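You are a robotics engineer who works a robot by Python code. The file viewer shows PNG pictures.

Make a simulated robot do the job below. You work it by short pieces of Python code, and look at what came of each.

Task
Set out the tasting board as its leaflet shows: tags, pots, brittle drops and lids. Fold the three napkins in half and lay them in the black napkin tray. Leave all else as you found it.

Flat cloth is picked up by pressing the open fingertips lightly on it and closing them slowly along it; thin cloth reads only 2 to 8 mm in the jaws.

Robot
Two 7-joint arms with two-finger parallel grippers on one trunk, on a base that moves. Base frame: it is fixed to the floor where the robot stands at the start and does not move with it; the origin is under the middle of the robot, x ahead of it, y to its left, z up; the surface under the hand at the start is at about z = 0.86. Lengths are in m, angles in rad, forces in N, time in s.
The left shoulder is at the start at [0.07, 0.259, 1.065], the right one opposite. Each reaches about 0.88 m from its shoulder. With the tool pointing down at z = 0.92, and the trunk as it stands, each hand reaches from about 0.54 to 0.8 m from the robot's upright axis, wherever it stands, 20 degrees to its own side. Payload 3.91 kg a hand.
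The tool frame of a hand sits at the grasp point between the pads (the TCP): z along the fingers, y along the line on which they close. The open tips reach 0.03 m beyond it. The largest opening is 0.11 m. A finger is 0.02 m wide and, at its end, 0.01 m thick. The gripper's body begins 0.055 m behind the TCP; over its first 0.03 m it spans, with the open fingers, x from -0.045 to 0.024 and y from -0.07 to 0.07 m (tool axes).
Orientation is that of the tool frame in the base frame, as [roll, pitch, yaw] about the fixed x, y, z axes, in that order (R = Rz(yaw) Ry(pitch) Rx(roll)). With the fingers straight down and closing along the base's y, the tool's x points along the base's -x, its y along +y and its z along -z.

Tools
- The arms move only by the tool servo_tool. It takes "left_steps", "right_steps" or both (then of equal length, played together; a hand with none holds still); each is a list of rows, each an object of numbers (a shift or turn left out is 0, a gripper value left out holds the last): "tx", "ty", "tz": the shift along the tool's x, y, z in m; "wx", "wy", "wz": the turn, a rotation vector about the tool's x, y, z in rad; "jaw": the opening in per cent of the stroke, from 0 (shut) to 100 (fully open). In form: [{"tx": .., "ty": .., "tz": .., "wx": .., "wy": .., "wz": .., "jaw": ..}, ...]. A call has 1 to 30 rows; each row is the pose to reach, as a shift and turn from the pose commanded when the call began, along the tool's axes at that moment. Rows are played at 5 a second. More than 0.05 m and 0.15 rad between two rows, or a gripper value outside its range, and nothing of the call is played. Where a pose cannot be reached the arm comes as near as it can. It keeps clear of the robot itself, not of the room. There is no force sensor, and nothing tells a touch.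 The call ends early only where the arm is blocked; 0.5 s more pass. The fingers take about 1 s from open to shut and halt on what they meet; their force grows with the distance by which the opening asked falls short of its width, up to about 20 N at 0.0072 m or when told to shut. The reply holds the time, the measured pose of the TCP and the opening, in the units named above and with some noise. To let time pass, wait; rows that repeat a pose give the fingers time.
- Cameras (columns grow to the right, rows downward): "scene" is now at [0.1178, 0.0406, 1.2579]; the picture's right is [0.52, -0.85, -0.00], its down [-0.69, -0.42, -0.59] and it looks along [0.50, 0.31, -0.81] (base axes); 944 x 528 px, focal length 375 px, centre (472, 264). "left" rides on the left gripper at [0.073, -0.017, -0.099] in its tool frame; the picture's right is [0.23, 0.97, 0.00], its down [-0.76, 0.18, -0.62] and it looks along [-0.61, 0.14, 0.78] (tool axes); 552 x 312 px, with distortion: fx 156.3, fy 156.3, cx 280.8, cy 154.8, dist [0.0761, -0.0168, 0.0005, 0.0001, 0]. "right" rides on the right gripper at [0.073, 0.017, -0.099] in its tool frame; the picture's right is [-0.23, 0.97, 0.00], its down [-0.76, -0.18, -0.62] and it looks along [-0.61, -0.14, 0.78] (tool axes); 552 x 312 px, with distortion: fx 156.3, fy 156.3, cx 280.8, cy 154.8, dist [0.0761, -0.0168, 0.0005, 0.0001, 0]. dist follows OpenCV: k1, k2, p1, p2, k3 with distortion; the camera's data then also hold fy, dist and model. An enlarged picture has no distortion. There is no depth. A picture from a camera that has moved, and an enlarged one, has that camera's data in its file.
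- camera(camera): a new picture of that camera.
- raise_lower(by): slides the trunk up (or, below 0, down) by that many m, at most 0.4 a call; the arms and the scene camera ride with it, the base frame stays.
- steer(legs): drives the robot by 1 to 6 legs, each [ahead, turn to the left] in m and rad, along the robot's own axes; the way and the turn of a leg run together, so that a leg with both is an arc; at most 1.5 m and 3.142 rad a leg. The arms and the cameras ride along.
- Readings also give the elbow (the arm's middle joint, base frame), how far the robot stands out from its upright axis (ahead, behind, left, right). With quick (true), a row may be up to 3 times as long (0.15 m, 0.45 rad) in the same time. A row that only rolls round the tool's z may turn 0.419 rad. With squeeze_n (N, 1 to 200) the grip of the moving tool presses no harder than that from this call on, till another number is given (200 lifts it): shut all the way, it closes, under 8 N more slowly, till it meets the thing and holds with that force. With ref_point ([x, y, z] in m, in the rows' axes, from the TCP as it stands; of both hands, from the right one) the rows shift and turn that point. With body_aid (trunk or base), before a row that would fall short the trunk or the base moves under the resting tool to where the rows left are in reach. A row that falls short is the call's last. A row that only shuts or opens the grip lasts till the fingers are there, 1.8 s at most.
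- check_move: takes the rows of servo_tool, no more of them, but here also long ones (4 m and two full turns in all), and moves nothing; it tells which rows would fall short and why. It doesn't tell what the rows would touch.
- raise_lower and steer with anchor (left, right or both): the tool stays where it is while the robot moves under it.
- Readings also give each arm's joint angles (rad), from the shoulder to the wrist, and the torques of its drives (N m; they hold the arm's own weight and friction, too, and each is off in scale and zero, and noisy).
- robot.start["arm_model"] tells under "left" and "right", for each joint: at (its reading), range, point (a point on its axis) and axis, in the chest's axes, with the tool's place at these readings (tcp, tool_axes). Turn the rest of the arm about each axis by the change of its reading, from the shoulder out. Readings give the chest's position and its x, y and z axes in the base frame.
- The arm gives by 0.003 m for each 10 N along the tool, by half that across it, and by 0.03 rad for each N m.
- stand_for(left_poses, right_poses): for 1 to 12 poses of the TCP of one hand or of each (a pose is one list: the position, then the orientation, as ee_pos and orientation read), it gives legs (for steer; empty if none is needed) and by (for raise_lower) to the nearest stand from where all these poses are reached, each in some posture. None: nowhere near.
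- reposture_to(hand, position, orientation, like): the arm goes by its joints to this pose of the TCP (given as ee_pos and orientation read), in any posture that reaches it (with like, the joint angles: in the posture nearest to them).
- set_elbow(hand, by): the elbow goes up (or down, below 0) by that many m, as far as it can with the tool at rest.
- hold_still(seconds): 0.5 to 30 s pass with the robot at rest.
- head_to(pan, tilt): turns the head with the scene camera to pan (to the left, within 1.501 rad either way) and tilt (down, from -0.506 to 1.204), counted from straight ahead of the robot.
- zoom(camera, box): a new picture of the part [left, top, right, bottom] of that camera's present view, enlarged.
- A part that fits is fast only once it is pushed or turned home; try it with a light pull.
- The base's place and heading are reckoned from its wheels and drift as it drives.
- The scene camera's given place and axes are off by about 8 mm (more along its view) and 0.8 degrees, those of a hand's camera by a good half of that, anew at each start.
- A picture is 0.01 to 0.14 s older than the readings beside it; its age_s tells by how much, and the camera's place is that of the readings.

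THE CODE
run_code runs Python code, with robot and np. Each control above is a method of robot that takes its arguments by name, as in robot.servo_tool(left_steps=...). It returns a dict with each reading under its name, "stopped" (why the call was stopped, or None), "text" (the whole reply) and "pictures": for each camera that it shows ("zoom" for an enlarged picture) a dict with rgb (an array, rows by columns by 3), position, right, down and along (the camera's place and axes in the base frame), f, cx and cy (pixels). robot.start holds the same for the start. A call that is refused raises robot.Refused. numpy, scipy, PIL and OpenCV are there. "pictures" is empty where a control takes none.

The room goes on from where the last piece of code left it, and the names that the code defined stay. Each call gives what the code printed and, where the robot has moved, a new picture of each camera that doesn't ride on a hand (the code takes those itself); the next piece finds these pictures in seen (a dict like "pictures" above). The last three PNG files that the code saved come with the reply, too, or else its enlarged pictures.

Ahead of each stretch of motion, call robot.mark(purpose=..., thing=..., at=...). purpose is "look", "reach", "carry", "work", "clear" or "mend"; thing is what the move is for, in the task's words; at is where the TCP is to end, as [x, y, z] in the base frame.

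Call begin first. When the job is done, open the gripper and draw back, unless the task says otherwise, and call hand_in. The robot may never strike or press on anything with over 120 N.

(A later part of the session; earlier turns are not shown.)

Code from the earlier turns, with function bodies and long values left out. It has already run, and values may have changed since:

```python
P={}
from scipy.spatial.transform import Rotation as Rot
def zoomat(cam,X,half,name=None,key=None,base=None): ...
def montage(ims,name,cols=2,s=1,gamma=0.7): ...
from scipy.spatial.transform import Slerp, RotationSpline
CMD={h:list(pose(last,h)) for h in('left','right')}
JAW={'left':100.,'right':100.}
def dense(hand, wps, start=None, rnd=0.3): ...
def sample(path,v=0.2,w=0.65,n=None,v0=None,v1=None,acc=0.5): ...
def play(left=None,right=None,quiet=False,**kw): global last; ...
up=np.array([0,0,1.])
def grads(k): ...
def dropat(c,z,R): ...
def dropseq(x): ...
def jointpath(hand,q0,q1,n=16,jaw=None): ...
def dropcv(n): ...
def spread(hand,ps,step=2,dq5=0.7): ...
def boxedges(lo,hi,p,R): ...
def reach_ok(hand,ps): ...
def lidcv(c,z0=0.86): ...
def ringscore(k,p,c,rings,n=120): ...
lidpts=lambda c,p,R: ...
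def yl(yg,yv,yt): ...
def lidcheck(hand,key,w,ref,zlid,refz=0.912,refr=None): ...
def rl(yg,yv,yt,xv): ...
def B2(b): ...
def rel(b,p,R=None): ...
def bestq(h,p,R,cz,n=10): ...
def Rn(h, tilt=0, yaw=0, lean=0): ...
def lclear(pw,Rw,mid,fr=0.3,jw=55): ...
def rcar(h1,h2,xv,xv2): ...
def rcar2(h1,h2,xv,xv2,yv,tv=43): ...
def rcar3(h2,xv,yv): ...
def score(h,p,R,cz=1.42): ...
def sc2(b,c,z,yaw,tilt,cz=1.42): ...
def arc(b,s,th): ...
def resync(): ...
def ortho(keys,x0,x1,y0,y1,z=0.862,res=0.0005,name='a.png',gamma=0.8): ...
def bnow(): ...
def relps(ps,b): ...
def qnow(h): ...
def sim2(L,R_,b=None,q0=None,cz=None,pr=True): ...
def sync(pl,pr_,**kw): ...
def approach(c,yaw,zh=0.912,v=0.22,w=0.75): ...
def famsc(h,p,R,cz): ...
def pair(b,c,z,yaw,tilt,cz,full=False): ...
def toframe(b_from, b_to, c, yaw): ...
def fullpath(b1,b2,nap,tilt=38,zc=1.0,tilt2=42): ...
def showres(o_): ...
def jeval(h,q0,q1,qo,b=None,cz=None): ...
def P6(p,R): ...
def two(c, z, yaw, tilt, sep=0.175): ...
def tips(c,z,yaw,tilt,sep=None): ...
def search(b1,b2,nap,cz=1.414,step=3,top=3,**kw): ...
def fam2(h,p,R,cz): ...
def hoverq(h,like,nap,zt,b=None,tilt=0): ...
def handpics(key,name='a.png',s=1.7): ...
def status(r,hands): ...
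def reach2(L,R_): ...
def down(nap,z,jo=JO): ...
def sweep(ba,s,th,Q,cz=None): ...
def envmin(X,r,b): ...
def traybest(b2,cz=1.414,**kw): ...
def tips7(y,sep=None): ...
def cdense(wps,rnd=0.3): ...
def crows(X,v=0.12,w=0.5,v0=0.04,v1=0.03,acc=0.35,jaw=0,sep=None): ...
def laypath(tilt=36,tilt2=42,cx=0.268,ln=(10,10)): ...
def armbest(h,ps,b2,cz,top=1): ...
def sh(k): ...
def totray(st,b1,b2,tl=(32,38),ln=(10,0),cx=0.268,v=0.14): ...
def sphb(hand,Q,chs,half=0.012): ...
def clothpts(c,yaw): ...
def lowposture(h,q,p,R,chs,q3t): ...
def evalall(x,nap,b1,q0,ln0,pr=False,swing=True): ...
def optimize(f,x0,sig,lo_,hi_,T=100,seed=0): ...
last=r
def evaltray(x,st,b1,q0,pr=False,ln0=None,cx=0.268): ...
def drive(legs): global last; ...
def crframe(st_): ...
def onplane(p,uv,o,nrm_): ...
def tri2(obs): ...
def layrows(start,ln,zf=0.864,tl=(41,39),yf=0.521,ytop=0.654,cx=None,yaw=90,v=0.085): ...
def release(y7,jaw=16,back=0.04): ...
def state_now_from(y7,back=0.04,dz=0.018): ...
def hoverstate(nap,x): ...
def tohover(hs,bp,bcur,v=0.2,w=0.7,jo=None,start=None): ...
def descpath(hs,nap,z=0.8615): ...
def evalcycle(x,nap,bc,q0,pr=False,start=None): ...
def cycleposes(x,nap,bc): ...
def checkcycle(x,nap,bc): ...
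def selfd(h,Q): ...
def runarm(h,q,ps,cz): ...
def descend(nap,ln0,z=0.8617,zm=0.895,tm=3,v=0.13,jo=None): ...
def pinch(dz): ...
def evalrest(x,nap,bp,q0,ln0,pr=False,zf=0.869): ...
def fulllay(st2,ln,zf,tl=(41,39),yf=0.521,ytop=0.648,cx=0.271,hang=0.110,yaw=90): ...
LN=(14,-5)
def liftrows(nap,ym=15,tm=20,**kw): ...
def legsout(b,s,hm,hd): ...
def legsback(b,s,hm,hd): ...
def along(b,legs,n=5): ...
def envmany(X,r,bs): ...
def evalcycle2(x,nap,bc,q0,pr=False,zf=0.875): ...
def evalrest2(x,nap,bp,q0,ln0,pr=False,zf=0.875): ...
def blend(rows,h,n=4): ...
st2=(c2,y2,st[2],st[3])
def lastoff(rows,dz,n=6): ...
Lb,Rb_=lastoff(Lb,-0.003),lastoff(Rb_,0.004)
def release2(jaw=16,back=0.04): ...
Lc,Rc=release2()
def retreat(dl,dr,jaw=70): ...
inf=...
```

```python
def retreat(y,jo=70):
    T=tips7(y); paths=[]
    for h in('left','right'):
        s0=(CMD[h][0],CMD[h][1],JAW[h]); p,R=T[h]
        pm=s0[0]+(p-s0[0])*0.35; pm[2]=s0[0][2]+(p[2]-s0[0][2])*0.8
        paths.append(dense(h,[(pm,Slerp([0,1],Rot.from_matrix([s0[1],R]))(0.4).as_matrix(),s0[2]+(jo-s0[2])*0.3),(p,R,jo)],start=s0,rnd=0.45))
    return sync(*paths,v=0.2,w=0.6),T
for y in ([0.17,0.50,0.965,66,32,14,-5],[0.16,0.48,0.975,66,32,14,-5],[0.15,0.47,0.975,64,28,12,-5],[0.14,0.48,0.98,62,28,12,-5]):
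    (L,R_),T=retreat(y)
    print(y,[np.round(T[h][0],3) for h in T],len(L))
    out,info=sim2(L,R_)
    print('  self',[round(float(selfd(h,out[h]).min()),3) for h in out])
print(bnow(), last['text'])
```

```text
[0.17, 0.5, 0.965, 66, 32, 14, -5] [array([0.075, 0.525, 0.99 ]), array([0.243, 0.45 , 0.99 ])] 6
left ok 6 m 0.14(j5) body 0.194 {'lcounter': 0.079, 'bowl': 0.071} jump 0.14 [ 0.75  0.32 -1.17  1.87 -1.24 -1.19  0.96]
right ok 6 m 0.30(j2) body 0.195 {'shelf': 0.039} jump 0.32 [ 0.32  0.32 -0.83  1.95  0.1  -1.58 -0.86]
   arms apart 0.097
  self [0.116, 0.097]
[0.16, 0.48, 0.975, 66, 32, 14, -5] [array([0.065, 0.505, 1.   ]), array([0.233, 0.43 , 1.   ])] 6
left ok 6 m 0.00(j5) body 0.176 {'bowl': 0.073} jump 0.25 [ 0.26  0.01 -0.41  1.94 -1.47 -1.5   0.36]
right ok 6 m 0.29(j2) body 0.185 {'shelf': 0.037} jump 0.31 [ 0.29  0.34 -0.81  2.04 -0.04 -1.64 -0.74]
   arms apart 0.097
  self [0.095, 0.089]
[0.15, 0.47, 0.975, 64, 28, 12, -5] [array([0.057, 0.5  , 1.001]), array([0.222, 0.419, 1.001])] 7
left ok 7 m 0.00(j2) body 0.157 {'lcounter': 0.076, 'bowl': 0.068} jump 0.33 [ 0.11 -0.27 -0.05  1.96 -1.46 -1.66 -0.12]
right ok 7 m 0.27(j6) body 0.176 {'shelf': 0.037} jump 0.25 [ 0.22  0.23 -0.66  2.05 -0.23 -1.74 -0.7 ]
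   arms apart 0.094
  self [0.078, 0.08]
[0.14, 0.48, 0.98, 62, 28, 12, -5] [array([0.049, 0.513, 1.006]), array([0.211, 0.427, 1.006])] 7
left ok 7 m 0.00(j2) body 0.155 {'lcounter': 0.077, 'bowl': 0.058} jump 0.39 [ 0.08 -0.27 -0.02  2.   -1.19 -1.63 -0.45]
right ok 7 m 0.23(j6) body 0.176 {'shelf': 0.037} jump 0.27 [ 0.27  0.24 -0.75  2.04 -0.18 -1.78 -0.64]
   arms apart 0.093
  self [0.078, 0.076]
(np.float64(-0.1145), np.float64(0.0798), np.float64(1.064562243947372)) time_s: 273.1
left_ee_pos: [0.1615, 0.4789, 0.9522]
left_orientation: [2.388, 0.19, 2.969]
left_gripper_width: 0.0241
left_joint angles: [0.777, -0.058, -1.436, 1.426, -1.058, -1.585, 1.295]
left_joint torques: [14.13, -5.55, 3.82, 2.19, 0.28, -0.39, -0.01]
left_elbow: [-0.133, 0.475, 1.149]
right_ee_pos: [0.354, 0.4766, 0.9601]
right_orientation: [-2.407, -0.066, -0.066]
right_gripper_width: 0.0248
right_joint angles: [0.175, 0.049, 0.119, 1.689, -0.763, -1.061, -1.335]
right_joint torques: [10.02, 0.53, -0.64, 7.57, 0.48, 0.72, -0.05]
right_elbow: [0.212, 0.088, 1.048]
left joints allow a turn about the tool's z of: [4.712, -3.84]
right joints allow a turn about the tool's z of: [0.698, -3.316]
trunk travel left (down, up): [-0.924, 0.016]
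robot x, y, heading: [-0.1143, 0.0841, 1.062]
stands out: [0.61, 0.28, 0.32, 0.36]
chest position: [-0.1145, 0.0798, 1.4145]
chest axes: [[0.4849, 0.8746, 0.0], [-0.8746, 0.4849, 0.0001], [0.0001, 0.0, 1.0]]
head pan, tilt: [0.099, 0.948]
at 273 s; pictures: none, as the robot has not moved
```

```python
(L,R_),T=retreat([0.17,0.50,0.965,66,32,14,-5],jo=75)
out,info=sim2(L,R_)
ok=reach2(L,R_); print(ok)
if ok:
    robot.mark(purpose='clear',thing='purple napkin',at=[float(v) for v in T['right'][0]])
    play(left=L,right=R_)
    zoomat('scene',[0.27,0.565,0.88],100,'b.png','k')
```

```text
left ok 6 m 0.14(j5) body 0.194 {'lcounter': 0.079, 'bowl': 0.071} jump 0.14 [ 0.75  0.32 -1.17  1.87 -1.24 -1.19  0.96]
right ok 6 m 0.30(j2) body 0.195 {'shelf': 0.039} jump 0.32 [ 0.32  0.32 -0.83  1.95  0.1  -1.58 -0.86]
   arms apart 0.097
True
t 274.7 stopped None chest [-0.1144, 0.0798, 1.4138]
  left [0.0725 0.5269 0.9888] err [-2.4  1.4 -0.9] [ 0.011 -0.009 -0.007] w 0.0825 q [ 0.73  0.34 -1.16  1.88 -1.18 -1.21  0.88] elb [-0.272, 0.536, 1.148]
  right [0.242  0.4515 0.99  ] err [-1.4  1.5 -0.3] [-0.005 -0.001 -0.008] w 0.0825 q [ 0.32  0.32 -0.83  1.95  0.04 -1.59 -0.81] elb [0.297, 0.088, 1.073]
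at 275 s; pictures: scene, b.png
```

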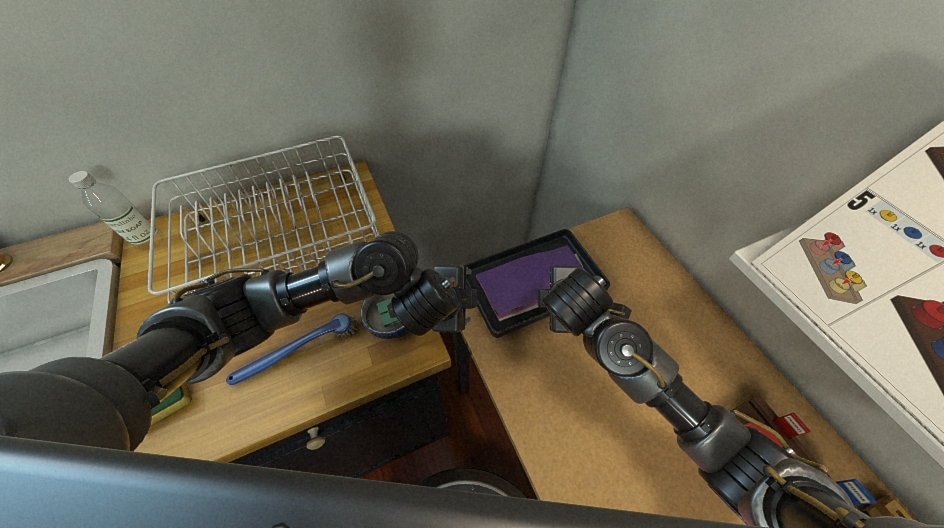

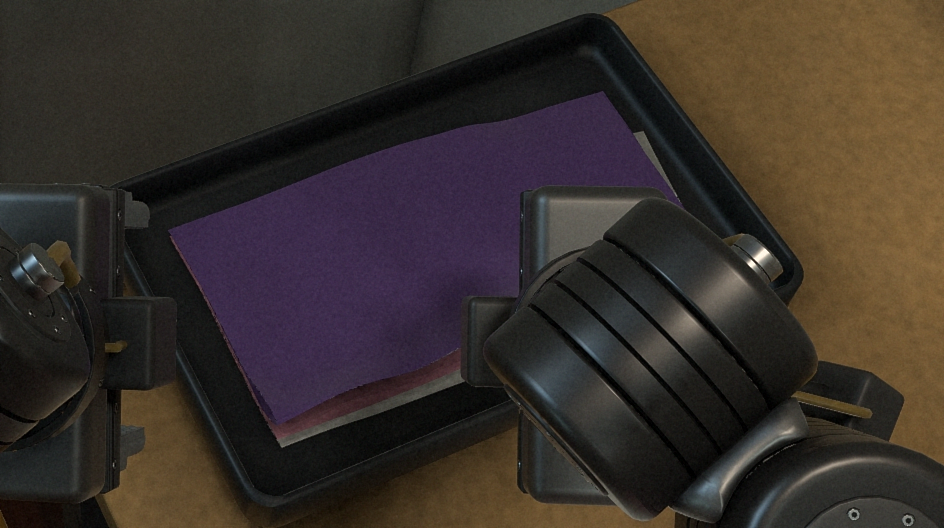

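```python
from PIL import Image
a=robot.camera(camera='left')['pictures']['left']['rgb']; b=robot.camera(camera='right')['pictures']['right']['rgb']
Image.fromarray(np.concatenate([a,b],1)).resize((1656,468),Image.LANCZOS).save('a.png')
z=robot.zoom(camera='scene',box=[680,380,944,528])['pictures']['zoom']['rgb']; Image.fromarray(z).save('b.png')
```

```text
at 275 s; pictures: a.png, b.png
```

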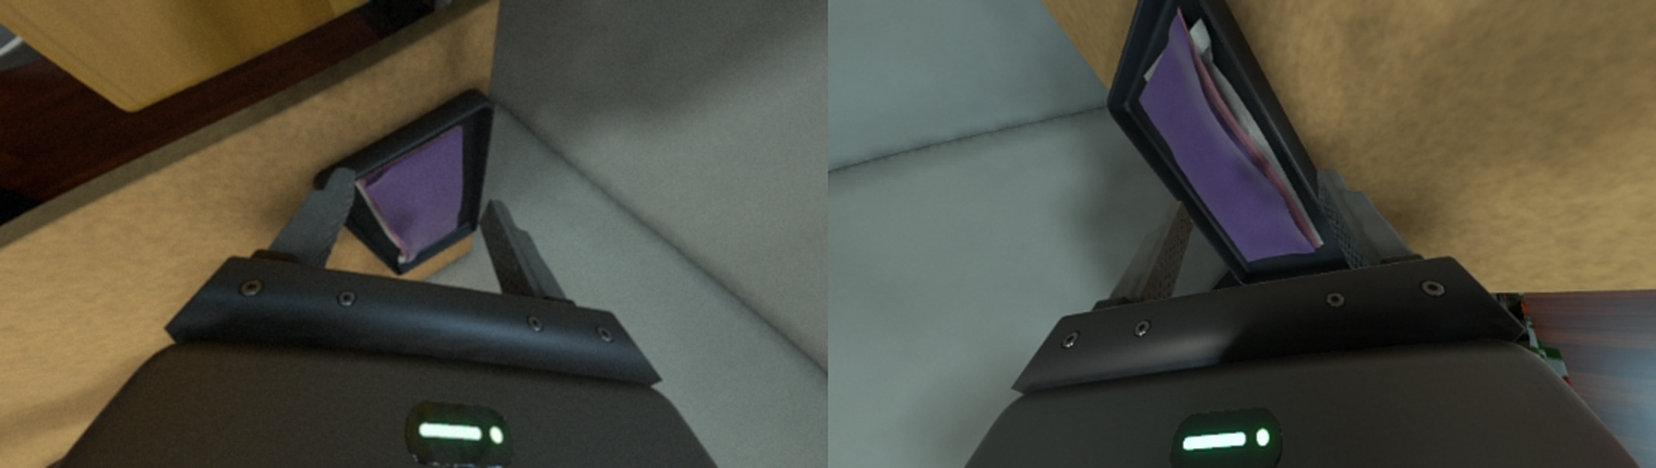

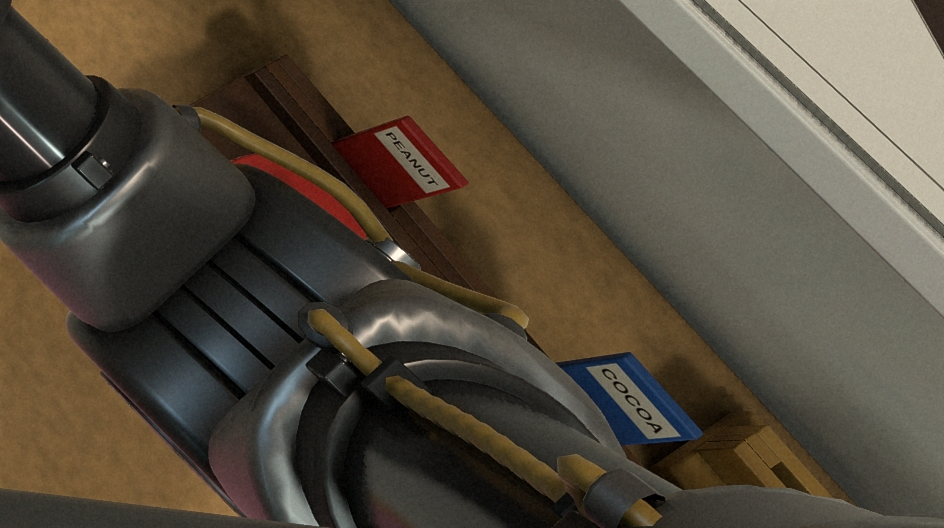

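Request:
hand_in()

```text
Handed in.
```

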